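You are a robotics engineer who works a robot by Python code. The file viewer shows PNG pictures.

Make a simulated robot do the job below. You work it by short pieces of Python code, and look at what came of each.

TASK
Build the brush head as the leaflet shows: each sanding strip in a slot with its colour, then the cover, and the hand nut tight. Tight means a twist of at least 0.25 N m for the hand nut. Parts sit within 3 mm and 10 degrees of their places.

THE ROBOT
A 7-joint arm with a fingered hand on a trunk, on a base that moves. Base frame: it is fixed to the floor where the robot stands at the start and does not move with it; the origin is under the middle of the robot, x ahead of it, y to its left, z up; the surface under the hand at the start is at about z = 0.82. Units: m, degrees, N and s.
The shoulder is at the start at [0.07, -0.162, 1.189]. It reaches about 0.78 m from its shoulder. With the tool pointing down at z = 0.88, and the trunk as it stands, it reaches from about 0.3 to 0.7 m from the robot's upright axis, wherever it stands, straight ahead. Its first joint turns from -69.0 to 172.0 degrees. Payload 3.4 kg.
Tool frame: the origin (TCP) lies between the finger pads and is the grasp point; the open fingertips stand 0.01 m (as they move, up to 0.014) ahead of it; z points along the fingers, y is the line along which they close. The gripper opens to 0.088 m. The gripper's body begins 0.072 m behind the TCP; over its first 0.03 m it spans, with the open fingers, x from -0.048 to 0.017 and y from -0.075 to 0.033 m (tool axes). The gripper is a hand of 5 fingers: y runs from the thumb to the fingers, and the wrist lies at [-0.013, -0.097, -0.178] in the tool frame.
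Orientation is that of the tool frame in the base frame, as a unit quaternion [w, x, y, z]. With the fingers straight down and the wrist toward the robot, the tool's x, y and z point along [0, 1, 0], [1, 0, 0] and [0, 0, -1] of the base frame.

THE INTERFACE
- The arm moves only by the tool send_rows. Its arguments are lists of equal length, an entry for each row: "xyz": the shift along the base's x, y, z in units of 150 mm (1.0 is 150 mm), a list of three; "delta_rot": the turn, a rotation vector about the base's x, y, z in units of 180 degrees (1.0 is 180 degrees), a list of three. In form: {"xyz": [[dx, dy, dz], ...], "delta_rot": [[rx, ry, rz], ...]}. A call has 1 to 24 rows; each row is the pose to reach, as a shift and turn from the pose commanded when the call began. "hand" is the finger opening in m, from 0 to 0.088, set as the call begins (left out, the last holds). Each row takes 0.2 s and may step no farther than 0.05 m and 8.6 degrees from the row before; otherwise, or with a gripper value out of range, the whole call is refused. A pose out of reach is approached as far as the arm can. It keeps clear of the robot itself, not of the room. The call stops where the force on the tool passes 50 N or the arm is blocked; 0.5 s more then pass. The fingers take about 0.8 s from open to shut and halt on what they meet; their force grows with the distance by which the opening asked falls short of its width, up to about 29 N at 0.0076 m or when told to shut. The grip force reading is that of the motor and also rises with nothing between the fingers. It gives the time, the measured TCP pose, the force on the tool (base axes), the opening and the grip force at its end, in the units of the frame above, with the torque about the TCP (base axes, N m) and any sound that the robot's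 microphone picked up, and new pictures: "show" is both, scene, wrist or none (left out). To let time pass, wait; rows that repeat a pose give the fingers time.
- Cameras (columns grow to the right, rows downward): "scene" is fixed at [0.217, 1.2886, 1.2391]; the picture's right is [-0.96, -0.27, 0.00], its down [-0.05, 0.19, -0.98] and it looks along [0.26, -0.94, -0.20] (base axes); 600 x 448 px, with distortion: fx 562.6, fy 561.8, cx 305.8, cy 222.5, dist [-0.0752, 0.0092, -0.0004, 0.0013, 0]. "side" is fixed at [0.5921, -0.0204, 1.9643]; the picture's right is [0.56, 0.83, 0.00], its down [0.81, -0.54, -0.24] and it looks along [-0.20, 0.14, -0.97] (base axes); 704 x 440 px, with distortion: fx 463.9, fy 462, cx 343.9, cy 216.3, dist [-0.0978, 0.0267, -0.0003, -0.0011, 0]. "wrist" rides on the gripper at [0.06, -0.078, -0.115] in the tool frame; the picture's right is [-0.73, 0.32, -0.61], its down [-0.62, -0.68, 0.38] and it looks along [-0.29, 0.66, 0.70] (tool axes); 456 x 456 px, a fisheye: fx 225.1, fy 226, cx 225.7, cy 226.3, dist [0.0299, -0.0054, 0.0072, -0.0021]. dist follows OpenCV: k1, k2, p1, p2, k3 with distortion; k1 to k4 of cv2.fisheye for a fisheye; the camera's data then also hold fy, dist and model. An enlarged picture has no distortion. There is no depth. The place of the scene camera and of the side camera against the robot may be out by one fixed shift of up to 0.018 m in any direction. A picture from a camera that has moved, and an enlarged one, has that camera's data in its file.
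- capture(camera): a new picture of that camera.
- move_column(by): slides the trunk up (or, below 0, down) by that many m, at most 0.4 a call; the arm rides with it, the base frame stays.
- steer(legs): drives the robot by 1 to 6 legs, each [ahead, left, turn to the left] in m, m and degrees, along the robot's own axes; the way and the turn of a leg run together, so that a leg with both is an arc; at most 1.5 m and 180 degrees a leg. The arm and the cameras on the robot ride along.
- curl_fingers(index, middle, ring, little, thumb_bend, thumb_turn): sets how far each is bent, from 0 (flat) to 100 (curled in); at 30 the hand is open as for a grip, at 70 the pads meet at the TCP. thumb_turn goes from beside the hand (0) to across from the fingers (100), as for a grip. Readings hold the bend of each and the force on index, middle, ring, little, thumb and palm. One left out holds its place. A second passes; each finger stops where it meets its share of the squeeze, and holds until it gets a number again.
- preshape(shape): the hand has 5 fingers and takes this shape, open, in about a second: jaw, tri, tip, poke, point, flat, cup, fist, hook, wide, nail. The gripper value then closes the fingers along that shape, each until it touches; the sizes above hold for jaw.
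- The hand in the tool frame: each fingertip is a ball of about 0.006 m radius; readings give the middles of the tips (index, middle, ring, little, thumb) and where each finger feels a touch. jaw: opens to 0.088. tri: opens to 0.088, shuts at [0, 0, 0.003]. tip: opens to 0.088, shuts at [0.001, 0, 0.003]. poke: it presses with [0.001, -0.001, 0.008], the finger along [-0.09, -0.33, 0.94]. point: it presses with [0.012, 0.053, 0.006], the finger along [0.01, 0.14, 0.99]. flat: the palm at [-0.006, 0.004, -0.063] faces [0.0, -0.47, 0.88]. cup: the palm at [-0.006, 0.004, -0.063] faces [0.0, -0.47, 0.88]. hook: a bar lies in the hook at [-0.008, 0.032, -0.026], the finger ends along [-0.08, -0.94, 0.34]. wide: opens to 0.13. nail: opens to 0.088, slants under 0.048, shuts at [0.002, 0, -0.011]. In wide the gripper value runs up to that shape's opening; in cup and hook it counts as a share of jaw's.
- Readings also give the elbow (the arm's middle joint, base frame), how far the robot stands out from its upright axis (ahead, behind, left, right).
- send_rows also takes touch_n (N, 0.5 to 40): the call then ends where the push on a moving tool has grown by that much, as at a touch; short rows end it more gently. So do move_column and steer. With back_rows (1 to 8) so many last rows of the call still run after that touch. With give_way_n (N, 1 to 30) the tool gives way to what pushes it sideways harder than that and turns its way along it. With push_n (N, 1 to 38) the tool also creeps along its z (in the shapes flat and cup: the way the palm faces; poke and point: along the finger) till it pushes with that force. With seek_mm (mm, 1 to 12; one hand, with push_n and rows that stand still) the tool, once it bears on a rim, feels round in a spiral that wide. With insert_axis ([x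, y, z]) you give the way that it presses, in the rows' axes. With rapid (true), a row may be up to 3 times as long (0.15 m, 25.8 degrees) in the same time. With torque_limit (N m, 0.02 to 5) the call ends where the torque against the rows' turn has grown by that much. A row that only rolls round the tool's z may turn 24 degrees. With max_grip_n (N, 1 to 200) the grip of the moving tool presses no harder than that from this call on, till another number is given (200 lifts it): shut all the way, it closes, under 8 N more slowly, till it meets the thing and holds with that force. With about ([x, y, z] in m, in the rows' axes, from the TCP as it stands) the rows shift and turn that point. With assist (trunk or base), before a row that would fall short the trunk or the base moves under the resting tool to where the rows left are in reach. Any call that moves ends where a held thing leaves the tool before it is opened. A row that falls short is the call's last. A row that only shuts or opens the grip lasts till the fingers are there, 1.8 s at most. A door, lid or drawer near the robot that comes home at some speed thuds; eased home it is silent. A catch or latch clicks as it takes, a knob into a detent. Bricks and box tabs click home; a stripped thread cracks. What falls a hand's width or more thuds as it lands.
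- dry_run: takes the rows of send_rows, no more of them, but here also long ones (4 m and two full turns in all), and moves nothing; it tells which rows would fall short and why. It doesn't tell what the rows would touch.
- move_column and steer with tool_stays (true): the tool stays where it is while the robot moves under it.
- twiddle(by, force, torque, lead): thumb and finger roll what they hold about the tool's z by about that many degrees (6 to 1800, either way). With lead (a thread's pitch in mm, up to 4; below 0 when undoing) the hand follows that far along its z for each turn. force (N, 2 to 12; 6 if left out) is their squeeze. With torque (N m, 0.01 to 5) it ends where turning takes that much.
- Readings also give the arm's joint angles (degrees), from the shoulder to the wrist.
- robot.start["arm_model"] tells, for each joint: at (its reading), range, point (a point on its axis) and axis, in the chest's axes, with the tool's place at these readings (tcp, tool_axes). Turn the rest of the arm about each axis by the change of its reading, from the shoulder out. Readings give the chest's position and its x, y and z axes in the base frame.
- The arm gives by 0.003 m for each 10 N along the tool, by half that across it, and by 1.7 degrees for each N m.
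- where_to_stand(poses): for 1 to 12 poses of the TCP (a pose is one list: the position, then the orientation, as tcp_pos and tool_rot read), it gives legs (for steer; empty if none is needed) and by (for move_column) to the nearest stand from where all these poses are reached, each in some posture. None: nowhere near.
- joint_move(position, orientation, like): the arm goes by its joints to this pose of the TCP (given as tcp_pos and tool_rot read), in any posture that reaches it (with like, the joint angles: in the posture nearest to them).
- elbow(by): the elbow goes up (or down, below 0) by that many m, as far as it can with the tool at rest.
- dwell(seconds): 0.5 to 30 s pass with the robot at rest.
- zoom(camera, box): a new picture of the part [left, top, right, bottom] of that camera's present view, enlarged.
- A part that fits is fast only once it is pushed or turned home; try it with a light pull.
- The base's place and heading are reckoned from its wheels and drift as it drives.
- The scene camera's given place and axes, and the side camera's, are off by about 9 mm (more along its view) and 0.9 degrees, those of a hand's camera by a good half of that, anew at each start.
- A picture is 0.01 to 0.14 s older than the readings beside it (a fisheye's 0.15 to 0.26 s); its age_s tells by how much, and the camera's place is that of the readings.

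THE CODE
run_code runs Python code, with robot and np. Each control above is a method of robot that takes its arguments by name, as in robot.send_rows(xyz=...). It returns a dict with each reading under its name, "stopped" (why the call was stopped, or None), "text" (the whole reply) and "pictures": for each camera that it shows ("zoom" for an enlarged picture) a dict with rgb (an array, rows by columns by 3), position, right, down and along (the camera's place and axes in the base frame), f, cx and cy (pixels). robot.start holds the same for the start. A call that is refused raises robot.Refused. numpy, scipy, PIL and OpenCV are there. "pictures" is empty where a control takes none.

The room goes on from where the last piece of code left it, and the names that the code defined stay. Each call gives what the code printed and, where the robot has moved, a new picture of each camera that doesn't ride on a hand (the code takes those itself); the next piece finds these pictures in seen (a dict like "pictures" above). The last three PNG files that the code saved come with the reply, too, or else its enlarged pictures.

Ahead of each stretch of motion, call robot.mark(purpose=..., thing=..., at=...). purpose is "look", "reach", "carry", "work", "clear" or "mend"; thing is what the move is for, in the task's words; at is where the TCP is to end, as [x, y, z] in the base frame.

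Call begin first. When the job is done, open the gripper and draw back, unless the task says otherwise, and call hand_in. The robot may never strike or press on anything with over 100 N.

Request:
begin()

```text
The code runs in /workdir/runs/start0.
time_s: 0.0
tcp_pos: [0.4273, 0.097, 1.2042]
tool_rot: [-0.001, 0.707, 0.707, 0.001]
contact_force: [0.3, 0.3, -0.4]
wrist_torque: [-0.05, -0.01, 0.01]
gripper_width: 0.0877
grip_force: 0.1
shape: jaw
bend: [30.0, 30.0, 30.0, 30.0, 30.0, 97.0]
finger forces: [0.0, 0.0, 0.0, 0.1, 0.1, 0.1]
fingertips: [[0.0042, 0.0494, 0.0017], [-0.0089, 0.0505, 0.0023], [-0.023, 0.0505, 0.0002], [-0.036, 0.0484, -0.0165], [-0.0004, -0.0494, 0.0009]]
joint angles: [134.6, 7.5, -98.8, 101.3, 95.8, -80.8, 93.0]
elbow: [0.292, -0.1753, 1.4029]
trunk travel left (down, up): [-0.675, 0.265]
robot x, y, heading: [0.0016, 0.0027, -0.4]
stands out: [0.491, 0.261, 0.261, 0.261]
chest position: [0.0001, -0.0006, 1.1881]
chest axes: [[1.0, 0.0, -0.0006], [0.0, 1.0, 0.0007], [0.0006, -0.0007, 1.0]]
at 0 s; pictures: scene, side
```

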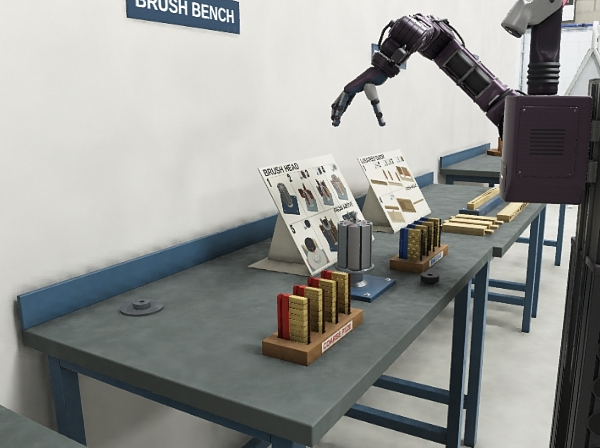

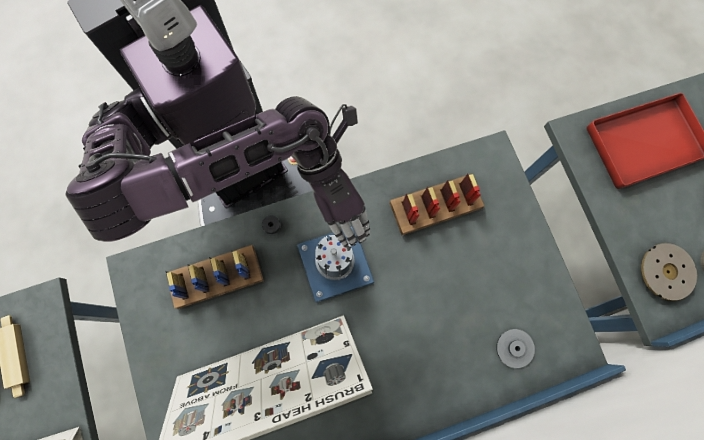

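```python
from PIL import Image
import json
print(robot.start.keys())
print(robot.start["arm_model"])
def sv(p,name,scale=1):
    im=Image.fromarray(np.asarray(p['rgb']).astype(np.uint8))
    if scale!=1: im=im.resize((int(im.width*scale),int(im.height*scale)),Image.LANCZOS)
    im.save(name)
r=robot.zoom(camera="side",box=[150,305,385,440]); z1=r['pictures']['zoom']; print({k:v for k,v in z1.items() if k!='rgb'}, z1['rgb'].shape)
Image.fromarray(z1['rgb']).rotate(180).save('a.png')
r=robot.zoom(camera="scene",box=[245,145,385,285]); sv(r['pictures']['zoom'],'b.png')
r=robot.capture(camera="wrist"); w0=r['pictures']['wrist']; sv(w0,'c.png',2); print({k:v for k,v in w0.items() if k!='rgb'})
```

```text
dict_keys(['stopped', 'text', 'time_s', 'tcp_pos', 'tool_rot', 'contact_force', 'wrist_torque', 'gripper_width', 'grip_force', 'shape', 'bend', 'finger forces', 'fingertips', 'joint angles', 'elbow', 'trunk travel left (down, up)', 'robot x, y, heading', 'stands out', 'chest position', 'chest axes', 'pictures', 'arm_model'])
{'at': [134.59, 7.45, -98.85, 101.33, 95.85, -80.79, 92.96], 'range': [[-66.0, 170.0], [-23.0, 147.0], [-147.0, 147.0], [2.0, 144.0], [-164.0, 164.0], [-81.0, 81.0], [-172.0, 172.0]], 'point': [[0.0692, -0.0943, 0.0001], [0.0692, -0.1609, 0.0002], [0.1346, -0.1729, 0.0647], [0.2929, -0.1729, 0.2148], [0.3185, -0.0886, 0.2211], [0.3286, 0.0864, 0.1933], [0.3617, 0.0865, 0.1494]], 'axis': [[0.0, -1.0, 0.0007], [0.7025, -0.0005, -0.7117], [0.7056, -0.1293, 0.6967], [-0.68, 0.1529, 0.7171], [0.0567, 0.986, -0.1566], [0.7965, 0.0499, 0.6026], [0.6033, 0.0011, -0.7975]], 'slides': [False, False, False, False, False, False, False], 'tcp': [0.4258, 0.0993, 0.0157], 'tool_axes': [[0.0008, 1.0, 0.0019], [1.0, -0.0008, 0.0018], [0.0018, 0.0019, -1.0]]}
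{'position': array([ 0.5921, -0.0204,  1.9643]), 'right': array([0.5562, 0.8311, 0.    ]), 'down': array([ 0.8062, -0.5395, -0.243 ]), 'along': array([-0.2019,  0.1351, -0.97  ]), 'f': 1341.8, 'cx': 581.9, 'cy': -246.3, 'age_s': 0.02} (442, 704, 3)
{'position': array([0.3494, 0.1572, 1.3179]), 'right': array([ 0.3211, -0.7286,  0.605 ]), 'down': array([-0.6815, -0.6214, -0.3866]), 'along': array([ 0.6576, -0.2882, -0.696 ]), 'f': 225.1, 'cx': 225.7, 'cy': 226.3, 'fy': 226.0, 'dist': array([ 0.0299, -0.0054,  0.0072, -0.0021]), 'model': 'fisheye', 'age_s': 0.19}
at 0 s; pictures: a.png, b.png, c.png
```

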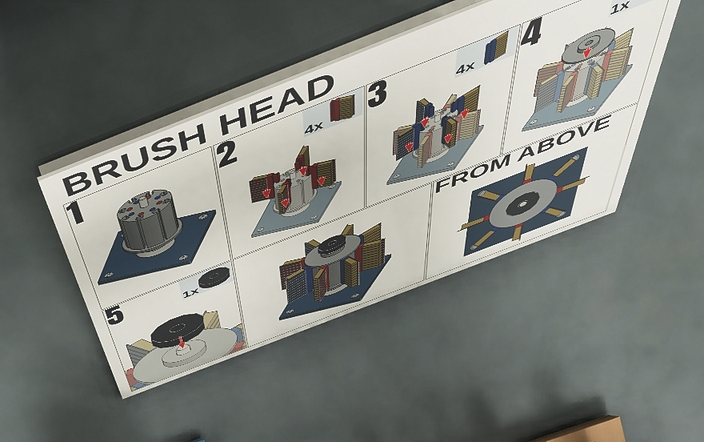

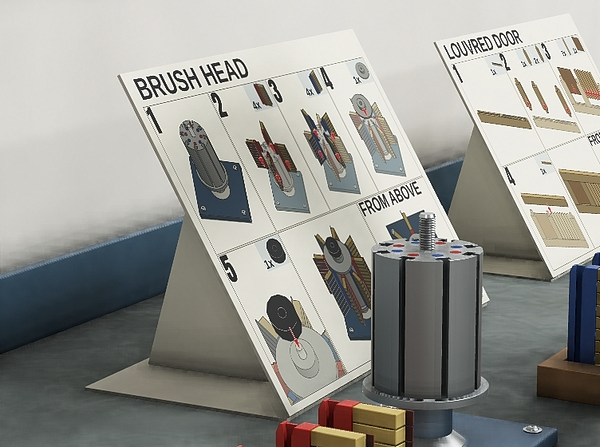

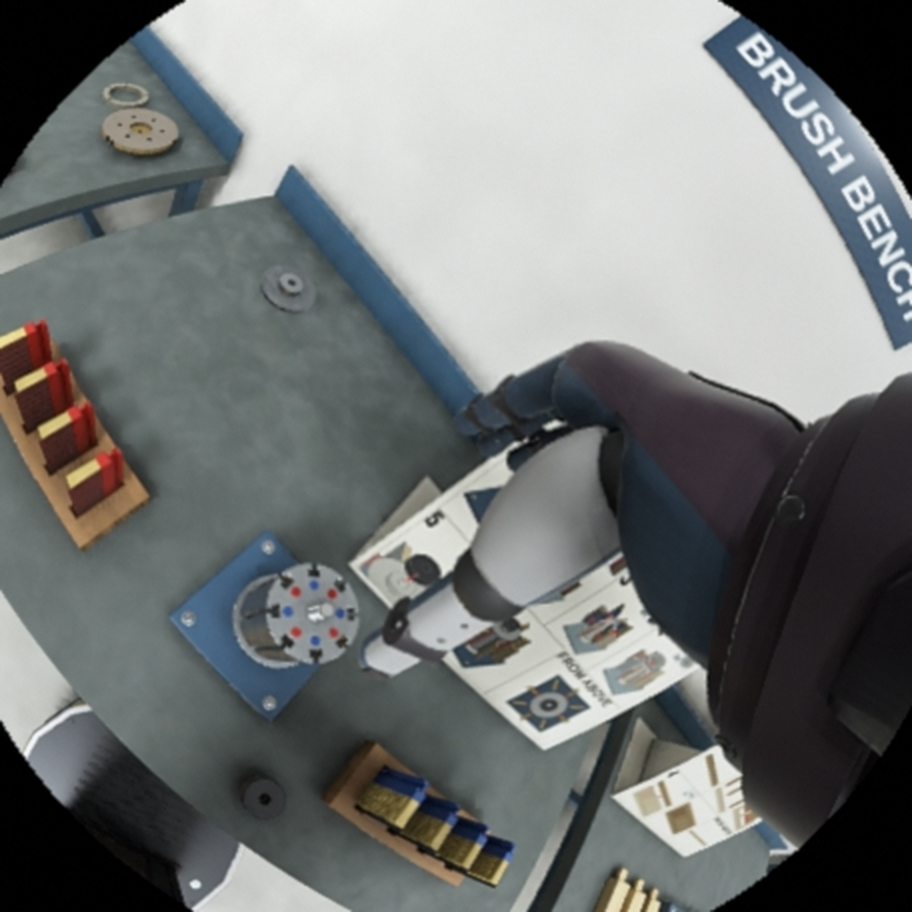

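```python
Z={}
def zm(cam,box,name):
    r=robot.zoom(camera=cam,box=box); p=r['pictures']['zoom']; Z[name]=p; sv(p,name+'.png'); print(name,p['rgb'].shape,p['f'],p['cx'],p['cy']); return p
zm("side",[285,225,395,305],'s_hub');zm("side",[380,165,495,240],'s_red');zm("side",[160,235,275,315],'s_blue')
```

```text
s_hub (442, 704, 3) 2535.3 373.2 -47.9
s_red (442, 704, 3) 2690.0 -196.5 302.1
s_blue (442, 704, 3) 2493.9 1040.7 -101.5
at 0 s; pictures: s_hub.png, s_red.png, s_blue.png
```

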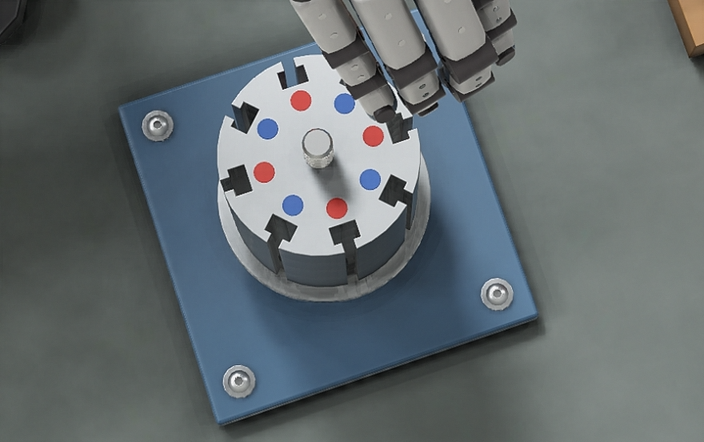

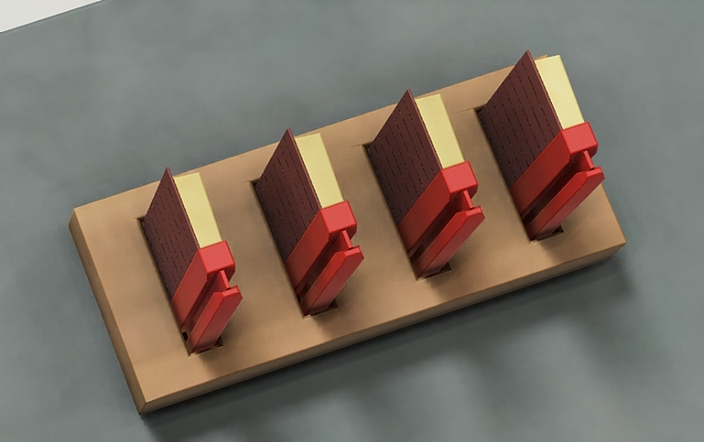

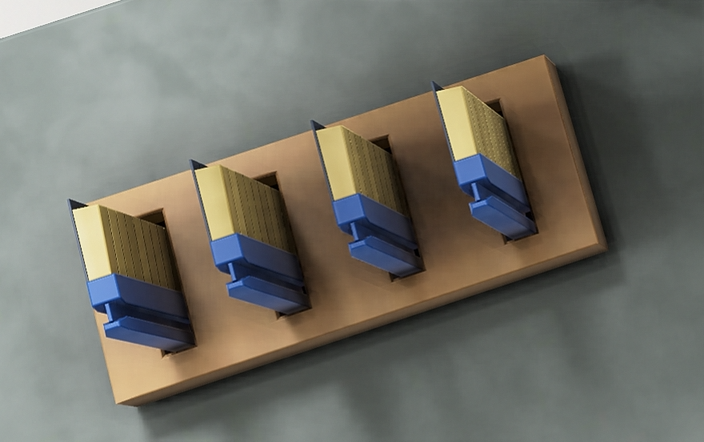

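```python
zm("scene",[255,260,375,370],'c_red');zm("scene",[320,210,420,305],'c_hub');zm("scene",[375,205,460,290],'c_blue');
```

```text
c_red (447, 600, 3) 2263.7 262.9 -151.3
c_hub (447, 600, 3) 2631.6 -1.3 58.6
c_blue (447, 600, 3) 2936.7 -285.5 91.6
at 0 s; pictures: c_red.png, c_hub.png, c_blue.png
```

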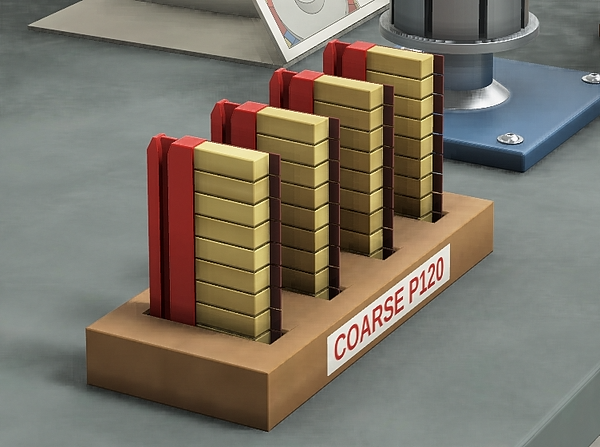

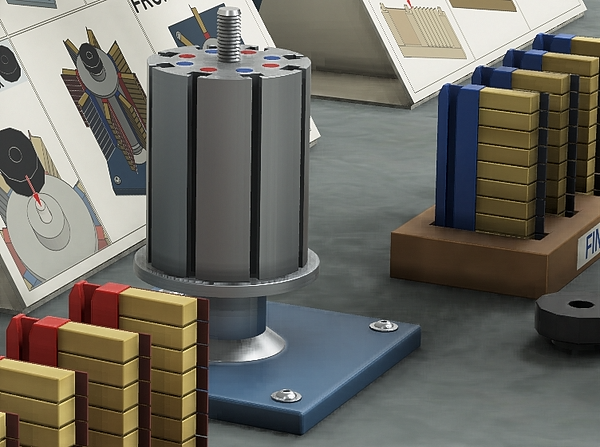

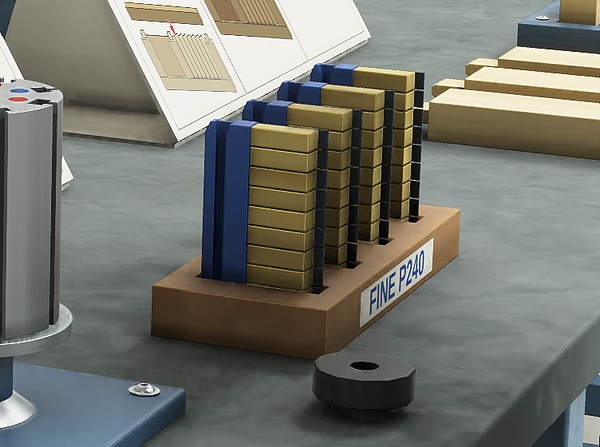

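```python
zm("side",[310,228,360,282],'s_hub2');zm("side",[400,186,446,230],'s_red2');zm("side",[255,208,292,240],'s_nut');
```

```text
s_hub2 (442, 704, 3) 3763.4 424.1 -95.1
s_red2 (442, 704, 3) 4611.4 -438.0 303.7
s_nut (442, 704, 3) 6366.4 1320.4 114.0
at 0 s; pictures: s_hub2.png, s_red2.png, s_nut.png
```

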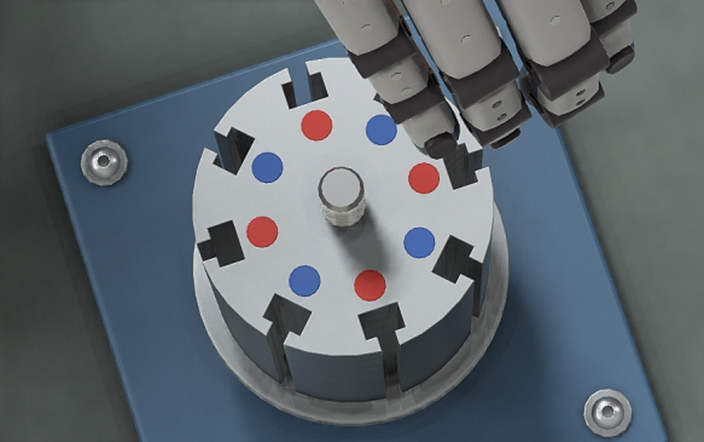

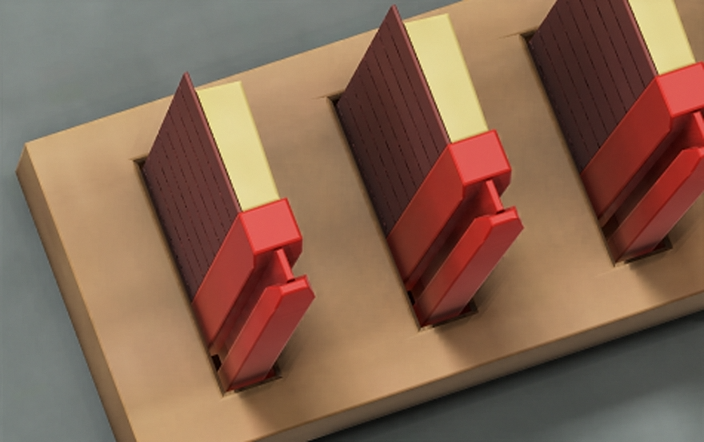

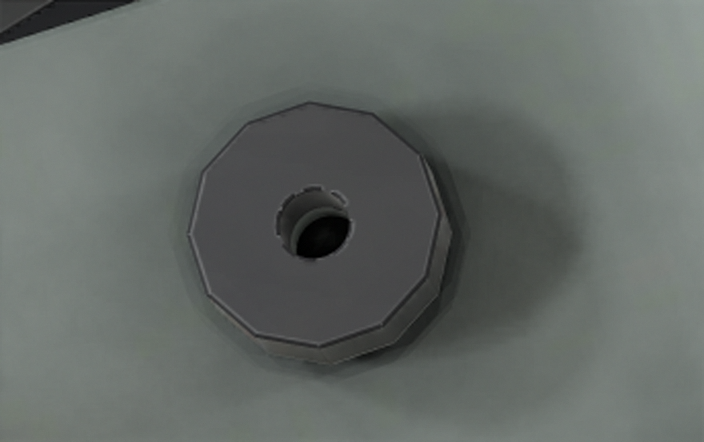

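```python
zm("side",[490,322,545,375],'s_cov');zm("scene",[112,285,172,325],'c_cov');zm("scene",[410,262,450,292],'c_nut');
```

```text
s_cov (442, 704, 3) 3620.6 -1037.5 -841.5
c_cov (447, 600, 3) 5465.8 1907.9 -587.7
c_nut (447, 600, 3) 8300.2 -1539.9 -585.8
at 0 s; pictures: s_cov.png, c_cov.png, c_nut.png
```

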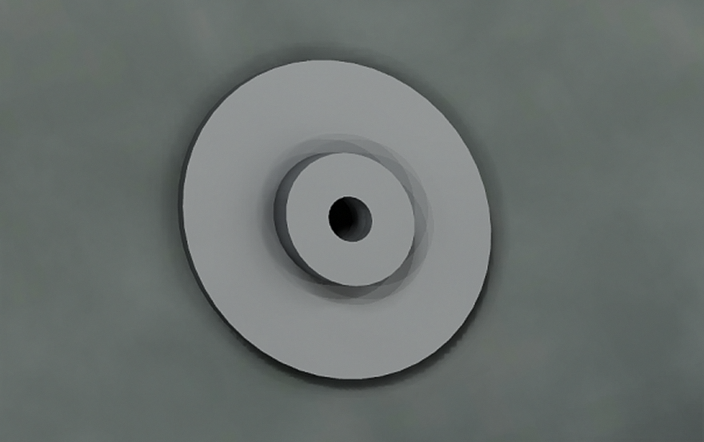

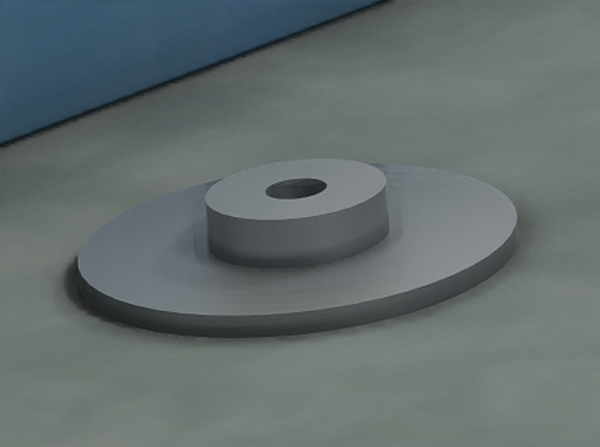

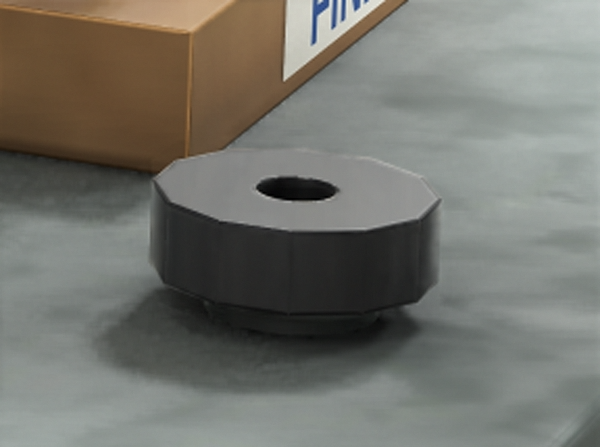

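```python
for n,b in [('l1',[290,315,380,405]),('l2',[225,335,315,425]),('l3',[160,355,250,440])]:
    p=zm("side",b,n); Image.fromarray(p['rgb']).rotate(180).resize((1056,663),Image.LANCZOS).save(n+'.png')
```

```text
l1 (442, 704, 3) 2197.4 394.5 -471.8
l2 (442, 704, 3) 2156.1 702.5 -558.0
l3 (442, 704, 3) 2227.3 1037.3 -677.3
at 0 s; pictures: l1.png, l2.png, l3.png
```

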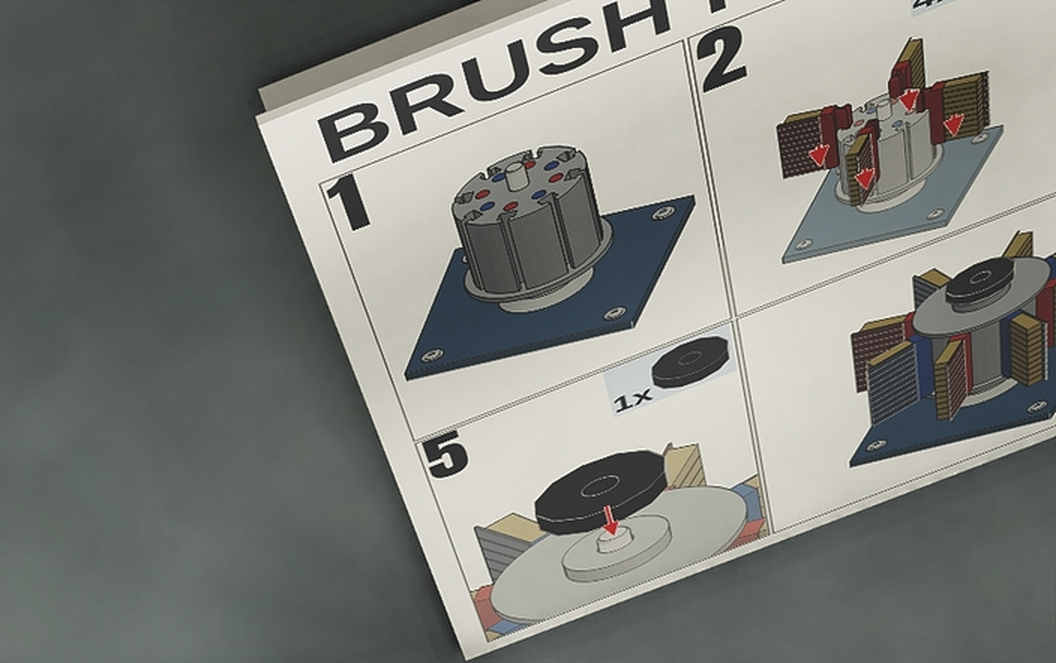

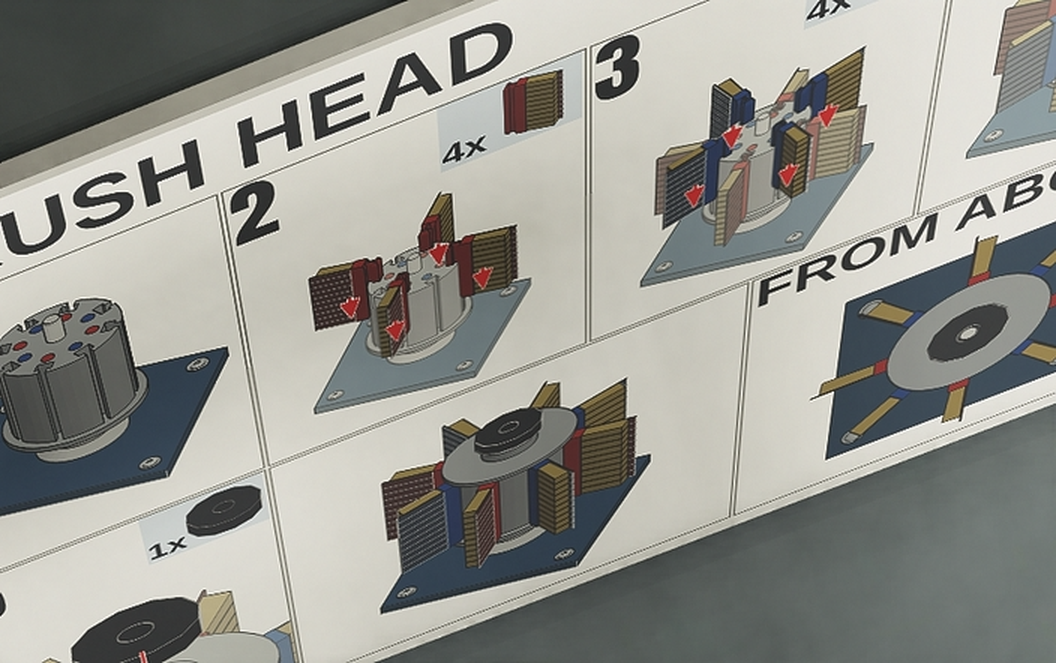

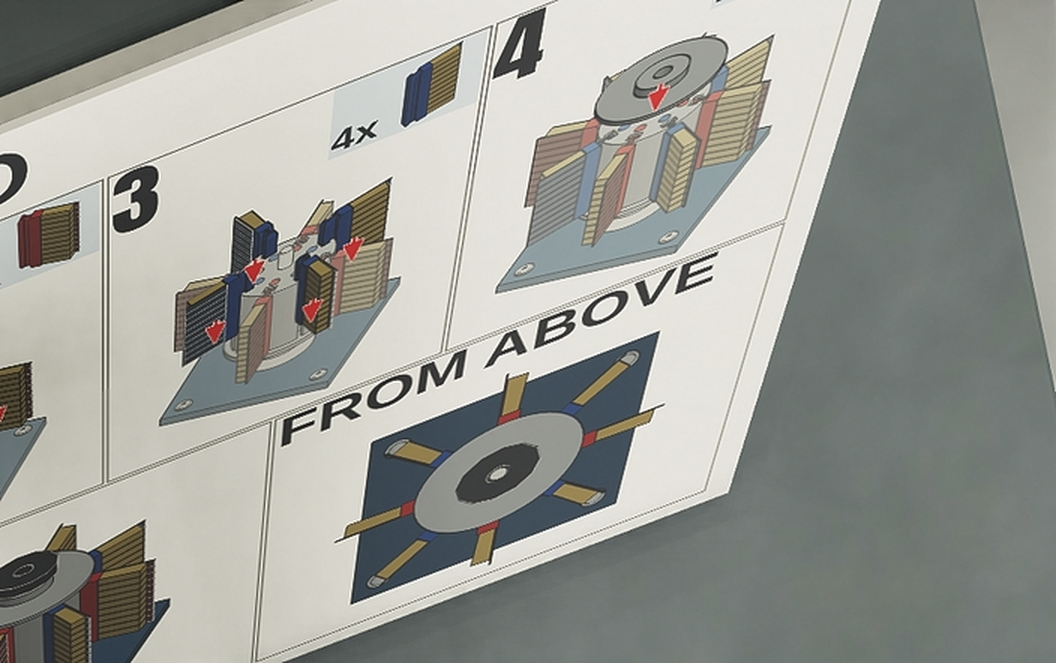

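```python
zm("wrist",[80,255,190,365],'w_hub');zm("wrist",[0,155,90,280],'w_red');zm("wrist",[110,355,270,450],'w_blue');
for n in ['w_hub','w_red','w_blue']: print({k:v for k,v in Z[n].items() if k!='rgb'})
```

```text
w_hub (456, 456, 3) 647.5 559.9 -79.4
w_red (456, 456, 3) 522.7 811.1 261.3
w_blue (456, 456, 3) 396.7 340.1 -226.7
{'position': array([0.3494, 0.1572, 1.3179]), 'right': array([ 0.3211, -0.7286,  0.605 ]), 'down': array([-0.6815, -0.6214, -0.3866]), 'along': array([ 0.6576, -0.2882, -0.696 ]), 'f': 647.5, 'cx': 559.9, 'cy': -79.4, 'age_s': 0.19}
{'position': array([0.3494, 0.1572, 1.3179]), 'right': array([ 0.3211, -0.7286,  0.605 ]), 'down': array([-0.6815, -0.6214, -0.3866]), 'along': array([ 0.6576, -0.2882, -0.696 ]), 'f': 522.7, 'cx': 811.1, 'cy': 261.3, 'age_s': 0.19}
{'position': array([0.3494, 0.1572, 1.3179]), 'right': array([ 0.3211, -0.7286,  0.605 ]), 'down': array([-0.6815, -0.6214, -0.3866]), 'along': array([ 0.6576, -0.2882, -0.696 ]), 'f': 396.7, 'cx': 340.1, 'cy': -226.7, 'age_s': 0.19}
at 0 s; pictures: w_hub.png, w_red.png, w_blue.png
```

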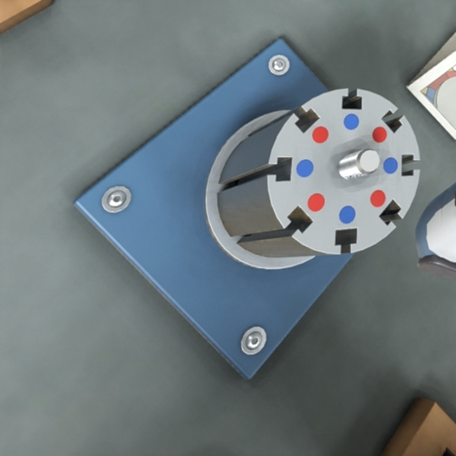

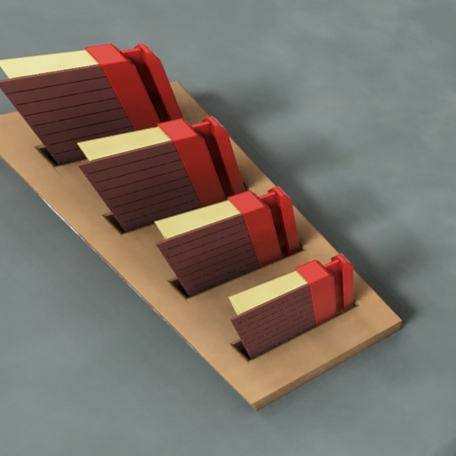

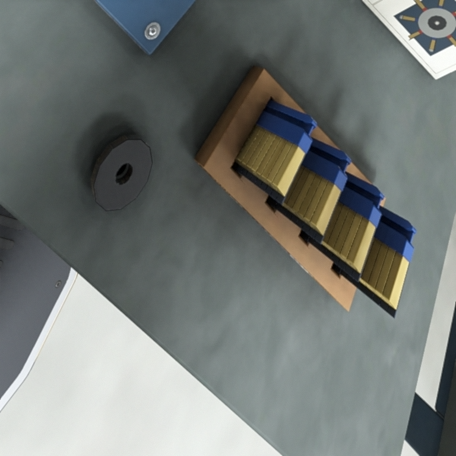

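```python
from scipy.spatial.transform import Rotation as Rot
from scipy.optimize import least_squares
import cv2
np.set_printoptions(precision=4,suppress=True,linewidth=150)
def ray(p,u,v):
    d=np.array(p['right'])*(u-p['cx'])/p['f']+np.array(p['down'])*(v-p['cy'])/p['f']+np.array(p['along'])
    return np.array(p['position'],float),d/np.linalg.norm(d)
def proj(p,X):
    d=np.asarray(X)-np.array(p['position']); z=d@np.array(p['along'])
    return np.stack([p['cx']+p['f']*(d@np.array(p['right']))/z,p['cy']+p['f']*(d@np.array(p['down']))/z],-1)
def onz(p,u,v,z):
    o,d=ray(p,u,v); return o+d*(z-o[2])/d[2]
def tri(obs):
    A=np.zeros((3,3));b=np.zeros(3);R=[]
    for n,u,v in obs:
        o,d=ray(Z[n] if isinstance(n,str) else n,u,v);M=np.eye(3)-np.outer(d,d);A+=M;b+=M@o;R.append((o,M))
    X=np.linalg.solve(A,b); return X,[round(float(np.linalg.norm(M@(X-o))*1000),1) for o,M in R]
OBS={
'scrNR':[('s_hub',157,124),('w_hub',253,340),('c_hub',383,324)],
'scrNL':[('w_hub',116,198),('c_hub',287,394)],
'scrFL':[('s_hub',497,293),('w_hub',279,64)],
'stud':[('s_hub2',341,187),('w_hub',370,160),('c_hub',229,9)],
'nut':[('s_nut',314,223),('w_blue',123,173),('c_nut',297,188)],
'cov':[('s_cov',350,219),('c_cov',296,188)],
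'redNLtop':[('s_red',549,55),('c_red',268,374)],
'redNRtop':[('s_red',76,209),('c_red',494,200)],
'redFLtop':[('s_red',627,241),('c_red',86,328),('w_red',177,81)],
'redFRtop':[('s_red',147,403),('w_red',402,320)],
'blNLtop':[('s_blue',544,55),('c_blue',327,310),('w_blue',196,158)],
'blFLtop':[('s_blue',600,251),('c_blue',152,285),('w_blue',255,66)],
'blNRtop':[('c_blue',460,209),('w_blue',349,310)],
}
for k,o in OBS.items(): print(k,*tri(o))
```

```text
scrNR [0.3714 0.017  0.8437] [6.0, 7.6, 3.0]
scrNL [0.4006 0.1366 0.8458] [2.7, 2.7]
scrFL [0.5192 0.1011 0.8283] [5.2, 5.2]
stud [0.4435 0.0585 1.0083] [5.1, 5.9, 2.0]
nut [ 0.2774 -0.0209  0.8499] [5.9, 8.3, 4.2]
cov [0.8565 0.2974 0.8396] [3.0, 3.0]
redNLtop [0.4456 0.467  0.8493] [3.3, 3.3]
redNRtop [0.3893 0.2543 0.8527] [2.3, 2.3]
redFLtop [0.5309 0.4456 0.8507] [4.0, 3.0, 3.0]
redFRtop [0.4774 0.2362 0.8444] [3.8, 3.8]
blNLtop [ 0.2996 -0.0824  0.855 ] [10.6, 6.7, 14.9]
blFLtop [ 0.3845 -0.1065  0.8534] [11.3, 7.3, 15.0]
blNRtop [ 0.2462 -0.2745  0.866 ] [6.7, 6.7]
at 0 s; pictures: none, as the robot has not moved
```

```python
AM=robot.start['arm_model']
q0=np.array(AM['at']);RNG=np.array(AM['range']);PT=np.array(AM['point']);AX=np.array(AM['axis']);AX/=np.linalg.norm(AX,axis=1)[:,None]
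TCP0=np.array(AM['tcp']);TA=np.array(AM['tool_axes']).T
def rod(a,t):
    K=np.array([[0,-a[2],a[1]],[a[2],0,-a[0]],[-a[1],a[0],0]]);return np.eye(3)+np.sin(t)*K+(1-np.cos(t))*K@K
def fk(q,full=False):
    R=np.eye(3);t=np.zeros(3);P=[];A=[]
    for i in range(7):
        P.append(R@PT[i]+t);A.append(R@AX[i])
        Ri=rod(AX[i],np.radians(q[i]-q0[i])); t=R@(PT[i]-Ri@PT[i])+t; R=R@Ri
    p=R@TCP0+t;Rt=R@TA
    return (p,Rt,np.array(P),np.array(A)) if full else (p,Rt)
def Ryaw(psi,tilt=0):
    y=np.array([np.cos(np.radians(psi)),np.sin(np.radians(psi)),0]);z=np.array([0,0,-1.]);x=np.cross(y,z)
    return np.stack([x,y,z],1)@rod([0,1,0],np.radians(tilt))
def ik(p,R,qi,ch=1.188,it=100,base=(0,0)):
    q=np.array(qi,float);pc=np.array(p)-[base[0],base[1],ch]
    mid=RNG.mean(1);half=(RNG[:,1]-RNG[:,0])/2
    for k in range(it):
        pp,RR,P,A=fk(q,True)
        e=np.r_[pc-pp,0.3*Rot.from_matrix(R@RR.T).as_rotvec()]
        J=np.vstack([np.cross(A,pp-P).T,0.3*A.T])
        u=(q-mid)/half
        g=-0.15*u**7*(1 if k<it-15 else 0)
        free=np.ones(7,bool)
        for _ in range(3):
            Jf=J*free; Ji=Jf.T@np.linalg.inv(Jf@Jf.T+1e-4*np.eye(6))
            dq=Ji@e+(np.eye(7)-Ji@Jf)@(g*free)
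            bad=((q<=RNG[:,0]+1e-6)&(dq<0))|((q>=RNG[:,1]-1e-6)&(dq>0))
            if not bad.any():break
            free&=~bad
        m=np.abs(dq).max()
        if m>0.3:dq*=0.3/m
        q=np.clip(q+np.degrees(dq),RNG[:,0],RNG[:,1])
    pp,RR=fk(q)
    return q,np.linalg.norm(pc-pp)+0.3*np.linalg.norm(Rot.from_matrix(R@RR.T).as_rotvec())
rng=np.random.default_rng(0)
def best(p,R,ch,n=8,base=(0,0)):
    out=[]
    for i in range(n):
        qi=q0 if i==0 else rng.uniform(RNG[:,0],RNG[:,1])
        q,e=ik(p,R,qi,ch,60,base)
        if e<0.002: out.append((min((q-RNG[:,0]).min(),(RNG[:,1]-q).min()),q))
    out.sort(key=lambda a:-a[0]); return out
import time;t=time.time()
for ch in [1.188,1.32,1.45]:
    print('chest',ch)
    for psi in range(-180,180,30):
        o=best([0.44,0.06,1.03],Ryaw(psi),ch,6)
        print(psi,len(o),(round(o[0][0]),o[0][1].round()) if o else None)
print(time.time()-t)
```

```text
chest 1.188
-180 0 None
-150 0 None
-120 0 None
-90 0 None
-60 1 (4, array([ 131.,  -16., -131.,   94.,  115.,  -77.,  146.]))
-30 1 (11, array([ 130.,   -6., -125.,  108.,   92.,  -70.,  135.]))
0 1 (15, array([ 123.,    8., -119.,  118.,   71.,  -66.,  116.]))
30 2 (23, array([ 112.,   21., -110.,  120.,   63.,  -58.,   81.]))
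60 4 (29, array([ 107.,   28., -106.,  115.,   80.,  -44.,   34.]))
90 2 (27, array([ 95.,  28., -92., 102., 106., -54., -20.]))
120 2 (13, array([ 95.,  21., -93.,  87., 126., -68., -61.]))
150 2 (2, array([ 108.,    7., -118.,   72.,  -25.,   79.,   76.]))
chest 1.32
-180 0 None
-150 0 None
-120 0 None
-90 3 (0, array([ 106.,  -23., -140.,   73.,  -59.,   81.,  -14.]))
-60 1 (3, array([ 107.,  -17., -134.,   90.,   96.,  -78.,  159.]))
-30 3 (8, array([ 107.,   -9., -131.,  104., -107.,   73.,  -32.]))
0 2 (9, array([ 100.,    5., -124.,  114.,   48.,  -72.,  124.]))
30 4 (21, array([  89.,   20., -113.,  116., -141.,   60.,  -94.]))
60 1 (34, array([  84.,   27., -106.,  110.,   56.,  -42.,   38.]))
90 2 (40, array([  82.,   26., -101.,   98.,   95.,  -41.,  -24.]))
120 3 (19, array([ 78.,  19., -95.,  83., 114., -62., -67.]))
150 2 (4, array([  85.,    8., -107.,   66.,  131.,  -77., -102.]))
chest 1.45
-180 0 None
-150 0 None
-120 0 None
-90 0 None
-60 2 (0, array([  81.,  -16., -135.,   72., -103.,   81.,  -21.]))
-30 2 (5, array([  82.,   -9., -134.,   88., -126.,   76.,  -34.]))
0 3 (11, array([  78.,    4., -128.,   97., -149.,   70.,  -57.]))
30 2 (25, array([  64.,   20., -108.,  100.,   21.,  -56.,   78.]))
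60 2 (34, array([  70.,   22., -113.,   94.,   40.,  -30.,   41.]))
90 4 (44, array([  64.,   21., -100.,   81.,   91.,  -36.,  -38.]))
120 3 (33, array([  73.,   10., -114.,   64.,  -50.,   48.,   91.]))
150 3 (8, array([  71.,   -2., -115.,   42.,  -48.,   73.,   62.]))
14.250192165374756
at 0 s; pictures: none, as the robot has not moved
```

```python
p,R,P,A=fk(np.zeros(7),True);print(p,R,P,A,sep='\n')
import scipy;print(scipy.__version__)
S={}
for c in ['side','scene']:
    S[c]=robot.capture(camera=c)['pictures'][c];print({k:v for k,v in S[c].items() if k!='rgb'})
def rayf(p,u,v):
    K=np.array([[p['f'],0,p['cx']],[0,p.get('fy',p['f']),p['cy']],[0,0,1]])
    pts=np.array([[[u,v]]],float)
    if p.get('model')=='fisheye': x=cv2.fisheye.undistortPoints(pts,K,np.array(p['dist']))[0,0]
    elif 'dist' in p: x=cv2.undistortPoints(pts,K,np.array(p['dist']))[0,0]
    else: x=[(u-p['cx'])/p['f'],(v-p['cy'])/p['f']]
    d=np.array(p['right'])*x[0]+np.array(p['down'])*x[1]+np.array(p['along']);return np.array(p['position'],float),d/np.linalg.norm(d)
ray=rayf
for n,(u,v) in dict(tNR=(107,257),tNL=(505,131),tFL=(608,366),t2=(546,123),t3=(67,279)).items(): print(n,onz(S['side'],u,v,0.825))
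for n in ['s_hub2']:
    for u,v in [(316,125),(381,130),(423,178),(419,242),(370,285),(304,280),(262,231),(267,167)]:
        print(onz(Z[n],u,v,0.98))
zm('side',[30,0,400,260],'rob');zm('scene',[380,0,600,448],'rob2')
```

```text
[ 0.0403 -0.1489 -0.7702]
[[ 0.0001  0.7992 -0.6011]
 [ 1.     -0.0006 -0.0005]
 [-0.0008 -0.6011 -0.7992]]
[[ 0.0692 -0.0943  0.0001]
 [ 0.0692 -0.1609  0.0001]
 [ 0.0693 -0.161  -0.0925]
 [ 0.098  -0.1612 -0.3088]
 [ 0.0695 -0.1612 -0.3924]
 [ 0.0696 -0.1614 -0.5699]
 [ 0.0697 -0.1613 -0.6249]]
[[ 0.     -1.      0.0007]
 [-1.     -0.     -0.0007]
 [ 0.0007 -0.0008 -1.    ]
 [-0.0002 -1.      0.0008]
 [ 0.0009 -0.0007 -1.    ]
 [-0.0001 -1.      0.0007]
 [ 0.001  -0.0007 -1.    ]]
1.16.1
{'position': array([ 0.5921, -0.0204,  1.9643]), 'right': array([0.5562, 0.8311, 0.    ]), 'down': array([ 0.8062, -0.5395, -0.243 ]), 'along': array([-0.2019,  0.1351, -0.97  ]), 'f': 463.9, 'cx': 343.9, 'cy': 216.3, 'fy': 462.0, 'dist': array([-0.0978,  0.0267, -0.0003, -0.0011,  0.    ]), 'model': 'radial', 'age_s': 0.02}
{'position': array([0.217 , 1.2886, 1.2391]), 'right': array([-0.9638, -0.2667,  0.    ]), 'down': array([-0.0532,  0.1921, -0.9799]), 'along': array([ 0.2614, -0.9444, -0.1993]), 'f': 562.6, 'cx': 305.8, 'cy': 222.5, 'fy': 561.8, 'dist': array([-0.0752,  0.0092, -0.0004,  0.0013,  0.    ]), 'model': 'radial', 'age_s': 0.037}
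tNR [ 0.1097 -0.4206  0.825 ]
tNL [0.3989 0.6323 0.825 ]
tFL [1.0267 0.4633 0.825 ]
t2 [0.4431 0.7443 0.825 ]
t3 [ 0.1021 -0.5352  0.825 ]
[0.4214 0.0593 0.98  ]
[0.4321 0.0729 0.98  ]
[0.449 0.075 0.98 ]
[0.4626 0.0646 0.98  ]
[0.465  0.0476 0.98  ]
[0.4542 0.0339 0.98  ]
[0.4372 0.0318 0.98  ]
[0.4236 0.0423 0.98  ]
rob (442, 704, 3) 741.9 571.8 368.1
rob2 (447, 600, 3) 542.7 292.2 221.5
at 0 s; pictures: rob.png, rob2.png
```

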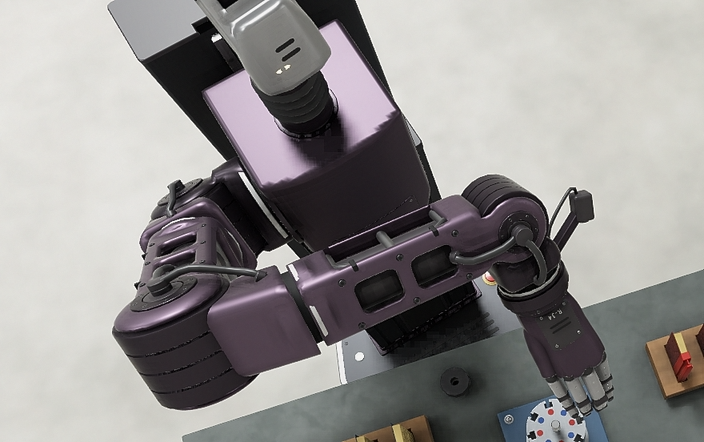

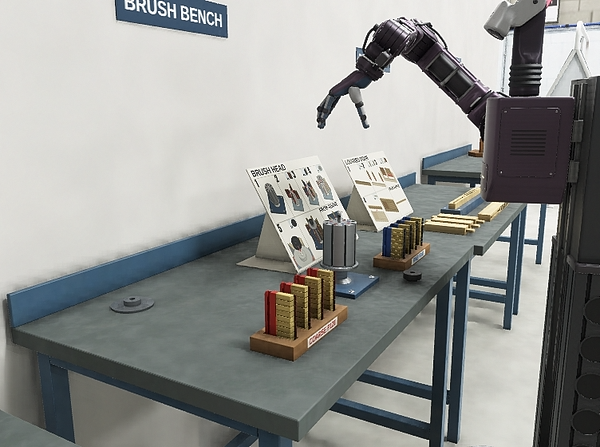

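```python
pz,Rz,Pz,Az=fk(np.zeros(7),True)
SH=np.array([0.0692,-0.161,0.0]);Wz=Pz[5];WT=Rz.T@(Wz-pz);print('wrist in tool',WT)
L1=0.3088;L2=0.2611;OFF=0.0287
def aik(p,R,ch=1.188,base=(0,0,0),n=72):
    Rb=rod([0,0,1],np.radians(base[2]));p=Rb.T@(np.array(p,float)-[base[0],base[1],ch]);R=Rb.T@R
    W=p+R@WT-SH;d=np.linalg.norm(W)
    a=np.array([OFF,0,-L1]);b=np.array([-OFF,0,-L2]);la,lb=np.linalg.norm(a),np.linalg.norm(b)
    c=(d*d-la*la-lb*lb)/(2*la*lb)
    if abs(c)>1:return np.zeros((0,7))
    q4=np.arccos(c)+np.arctan2(OFF,L1)+np.arctan2(OFF,L2)
    R4=rod([0,-1,0],q4);w=a+R4@b
    Ra=Rot.align_vectors([W],[w])[0]
    Rs=Rot.from_rotvec(np.outer(np.linspace(0,2*np.pi,n,endpoint=False),W/d))*Ra
    import warnings
    with warnings.catch_warnings():
        warnings.simplefilter('ignore')
        e=-Rs.as_euler('YXZ')
        Rw=(Rs*Rot.from_matrix(R4)).inv()*Rot.from_matrix(R@Rz.T)
        f=-Rw.as_euler('ZYZ')
    out=[]
    for s in (0,1):
        ee=e if s==0 else np.stack([e[:,0]+np.pi,np.pi-e[:,1],e[:,2]+np.pi],1)
        for t in (0,1):
            ff=f if t==0 else np.stack([f[:,0]+np.pi,-f[:,1],f[:,2]+np.pi],1)
            out.append(np.c_[ee,np.full(n,q4),ff])
    Q=(np.degrees(np.vstack(out))+180)%360-180
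    return Q
def marg(Q): return np.minimum(Q-RNG[:,0],RNG[:,1]-Q).min(-1)
def bm(p,R,ch,base=(0,0,0),branch=None):
    Q=aik(p,R,ch,base)
    if len(Q) and branch is not None: Q=Q[np.sign(Q[:,5])==branch]
    if not len(Q):return -99,None
    m=marg(Q);i=m.argmax();return m[i],Q[i]
m,q=bm([0.44,0.06,1.03],Ryaw(60),1.3);print(m,q,fk(q))
H=np.array([0.443,0.053]);RED=np.array([0.46,0.35]);BLU=np.array([0.315,-0.19])
def slotp(phi,z,r=0.06): return np.r_[H+r*np.array([np.cos(np.radians(phi)),np.sin(np.radians(phi))]),z]
for ch in [1.19,1.3,1.38,1.45]:
    print('ch',ch)
    for g,s in (('A',-90),('B',90)):
        print(g,'redpick',round(bm(np.r_[RED,0.9],Ryaw(165+s),ch)[0]),'bluepick',round(bm(np.r_[BLU,0.9],Ryaw(165+s),ch)[0]),
          {phi:(round(bm(slotp(phi,1.06),Ryaw(phi+s),ch)[0]),round(bm(slotp(phi,0.97),Ryaw(phi+s),ch)[0])) for phi in range(-15,330,45)})
```

```text
wrist in tool [-0.0127 -0.097  -0.1777]
32.34362040475702 [  91.7427   26.1102 -111.2891  111.6564   58.7126  -39.1018   41.4363] (array([ 0.4399,  0.0596, -0.2698]), array([[-0.8663,  0.4995, -0.0002],
       [ 0.4995,  0.8663, -0.0012],
       [-0.0004, -0.0011, -1.    ]]))
ch 1.19
A redpick -15 bluepick 12 {-15: (-14, -10), 30: (2, 2), 75: (15, 12), 120: (25, 25), 165: (23, 23), 210: (27, 31), 255: (-2, 6), 300: (-21, -13)}
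B redpick -99 bluepick 3 {-15: (37, 41), 30: (14, 20), 75: (-17, -8), 120: (-21, -12), 165: (-5, -1), 210: (11, 9), 255: (18, 14), 300: (26, 26)}
ch 1.3
A redpick -99 bluepick 26 {-15: (-8, -7), 30: (3, 2), 75: (12, 11), 120: (25, 22), 165: (24, 31), 210: (32, 33), 255: (8, 10), 300: (-11, -9)}
B redpick -99 bluepick 3 {-15: (40, 45), 30: (22, 23), 75: (-7, -11), 120: (-11, -9), 165: (-1, 0), 210: (8, 7), 255: (13, 9), 300: (27, 31)}
ch 1.38
A redpick -99 bluepick 41 {-15: (-7, -99), 30: (2, 1), 75: (11, 11), 120: (22, 24), 165: (30, 42), 210: (34, 35), 255: (11, 10), 300: (-9, -99)}
B redpick -99 bluepick 3 {-15: (44, 45), 30: (23, 19), 75: (-9, -99), 120: (-8, -99), 165: (0, -1), 210: (7, 4), 255: (10, 8), 300: (30, 34)}
ch 1.45
A redpick -99 bluepick 58 {-15: (-99, -99), 30: (2, -99), 75: (10, 12), 120: (22, 28), 165: (39, 46), 210: (35, 36), 255: (10, 5), 300: (-13, -99)}
B redpick -99 bluepick 8 {-15: (45, 38), 30: (21, -99), 75: (-99, -99), 120: (-99, -99), 165: (-1, -3), 210: (5, 3), 255: (7, 13), 300: (33, 41)}
at 0 s; pictures: none, as the robot has not moved
```

```python
ub=np.array([np.cos(np.radians(-15.3)),np.sin(np.radians(-15.3))]);vb=np.array([-ub[1],ub[0]])
def stand(s,f,h): xy=s*vb+f*ub; return (xy[0],xy[1],h)
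def evalst(base,ch,tilts=(0,),n=36):
    res={}
    def m(p,R): 
        Q=aik(p,R,ch,base,n)
        if not len(Q): return -99
        return min(marg(Q).max(),(Q[0,3]-15))
    for col,rk,phis in (('r',RED,(-15,75,165,255)),('b',BLU,(30,120,210,300))):
        pk={(s,t):min(m(np.r_[rk,0.9],Ryaw(165+s,t)),m(np.r_[rk,1.0],Ryaw(165+s,t))) for s in (-90,90) for t in tilts}
        for phi in phis:
            b=(-100,None)
            for (s,t),v in pk.items():
                if v<=b[0]:continue
                w=min(v,m(slotp(phi,1.06),Ryaw(phi+s,t)),m(slotp(phi,0.98),Ryaw(phi+s,t)))
                if w>b[0]:b=(round(w),'A' if s<0 else 'B',t)
            res[phi]=b
    return res
t=time.time();out=[]
for s in (0.1,0.2,0.3,0.4):
  for f in (-0.05,0.05):
    for h in (-30,0,30):
      for ch in (1.25,1.38):
        r=evalst(stand(s,f,h),ch);out.append((min(v[0] for v in r.values()),s,f,h,ch,r))
print(time.time()-t)
out.sort(key=lambda a:-a[0])
for o in out[:12]:print(o)
```

```text
3.0704760551452637
(9, 0.4, -0.05, 30, 1.38, {-15: (21, 'A', 0), 75: (9, 'A', 0), 165: (21, 'A', 0), 255: (11, 'A', 0), 30: (14, 'B', 0), 120: (25, 'B', 0), 210: (9, 'B', 0), 300: (30, 'B', 0)})
(7, 0.3, 0.05, 30, 1.38, {-15: (11, 'A', 0), 75: (8, 'B', 0), 165: (7, 'A', 0), 255: (11, 'A', 0), 30: (22, 'B', 0), 120: (7, 'B', 0), 210: (7, 'A', 0), 300: (15, 'B', 0)})
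(5, 0.2, -0.05, 30, 1.38, {-15: (12, 'A', 0), 75: (5, 'A', 0), 165: (14, 'A', 0), 255: (10, 'A', 0), 30: (18, 'B', 0), 120: (7, 'B', 0), 210: (21, 'A', 0), 300: (22, 'B', 0)})
(2, 0.1, 0.05, 0, 1.38, {-15: (2, 'A', 0), 75: (3, 'A', 0), 165: (8, 'A', 0), 255: (8, 'A', 0), 30: (5, 'A', 0), 120: (8, 'A', 0), 210: (23, 'A', 0), 300: (4, 'A', 0)})
(2, 0.3, 0.05, -30, 1.38, {-15: (4, 'A', 0), 75: (8, 'A', 0), 165: (20, 'A', 0), 255: (5, 'A', 0), 30: (4, 'A', 0), 120: (9, 'A', 0), 210: (21, 'A', 0), 300: (2, 'B', 0)})
(2, 0.4, -0.05, 0, 1.38, {-15: (7, 'A', 0), 75: (14, 'A', 0), 165: (35, 'A', 0), 255: (5, 'A', 0), 30: (7, 'B', 0), 120: (2, 'B', 0), 210: (10, 'B', 0), 300: (34, 'B', 0)})
(1, 0.1, -0.05, 30, 1.38, {-15: (6, 'A', 0), 75: (1, 'A', 0), 165: (13, 'A', 0), 255: (7, 'A', 0), 30: (16, 'B', 0), 120: (6, 'A', 0), 210: (18, 'A', 0), 300: (16, 'B', 0)})
(1, 0.2, -0.05, 0, 1.38, {-15: (1, 'A', 0), 75: (9, 'A', 0), 165: (24, 'A', 0), 255: (5, 'A', 0), 30: (9, 'B', 0), 120: (14, 'A', 0), 210: (20, 'A', 0), 300: (9, 'B', 0)})
(1, 0.4, -0.05, 0, 1.25, {-15: (4, 'A', 0), 75: (6, 'A', 0), 165: (22, 'A', 0), 255: (4, 'B', 0), 30: (2, 'B', 0), 120: (1, 'B', 0), 210: (3, 'B', 0), 300: (34, 'B', 0)})
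(1, 0.4, 0.05, 0, 1.25, {-15: (9, 'B', 0), 75: (7, 'B', 0), 165: (1, 'A', 0), 255: (1, 'A', 0), 30: (15, 'B', 0), 120: (4, 'B', 0), 210: (1, 'A', 0), 300: (20, 'B', 0)})
(0, 0.2, 0.05, 0, 1.38, {-15: (2, 'A', 0), 75: (0, 'A', 0), 165: (4, 'A', 0), 255: (11, 'A', 0), 30: (5, 'B', 0), 120: (5, 'B', 0), 210: (20, 'A', 0), 300: (5, 'B', 0)})
(0, 0.3, -0.05, 30, 1.38, {-15: (19, 'A', 0), 75: (6, 'B', 0), 165: (23, 'A', 0), 255: (10, 'A', 0), 30: (22, 'B', 0), 120: (15, 'B', 0), 210: (0, 'B', 0), 300: (26, 'B', 0)})
at 0 s; pictures: none, as the robot has not moved
```

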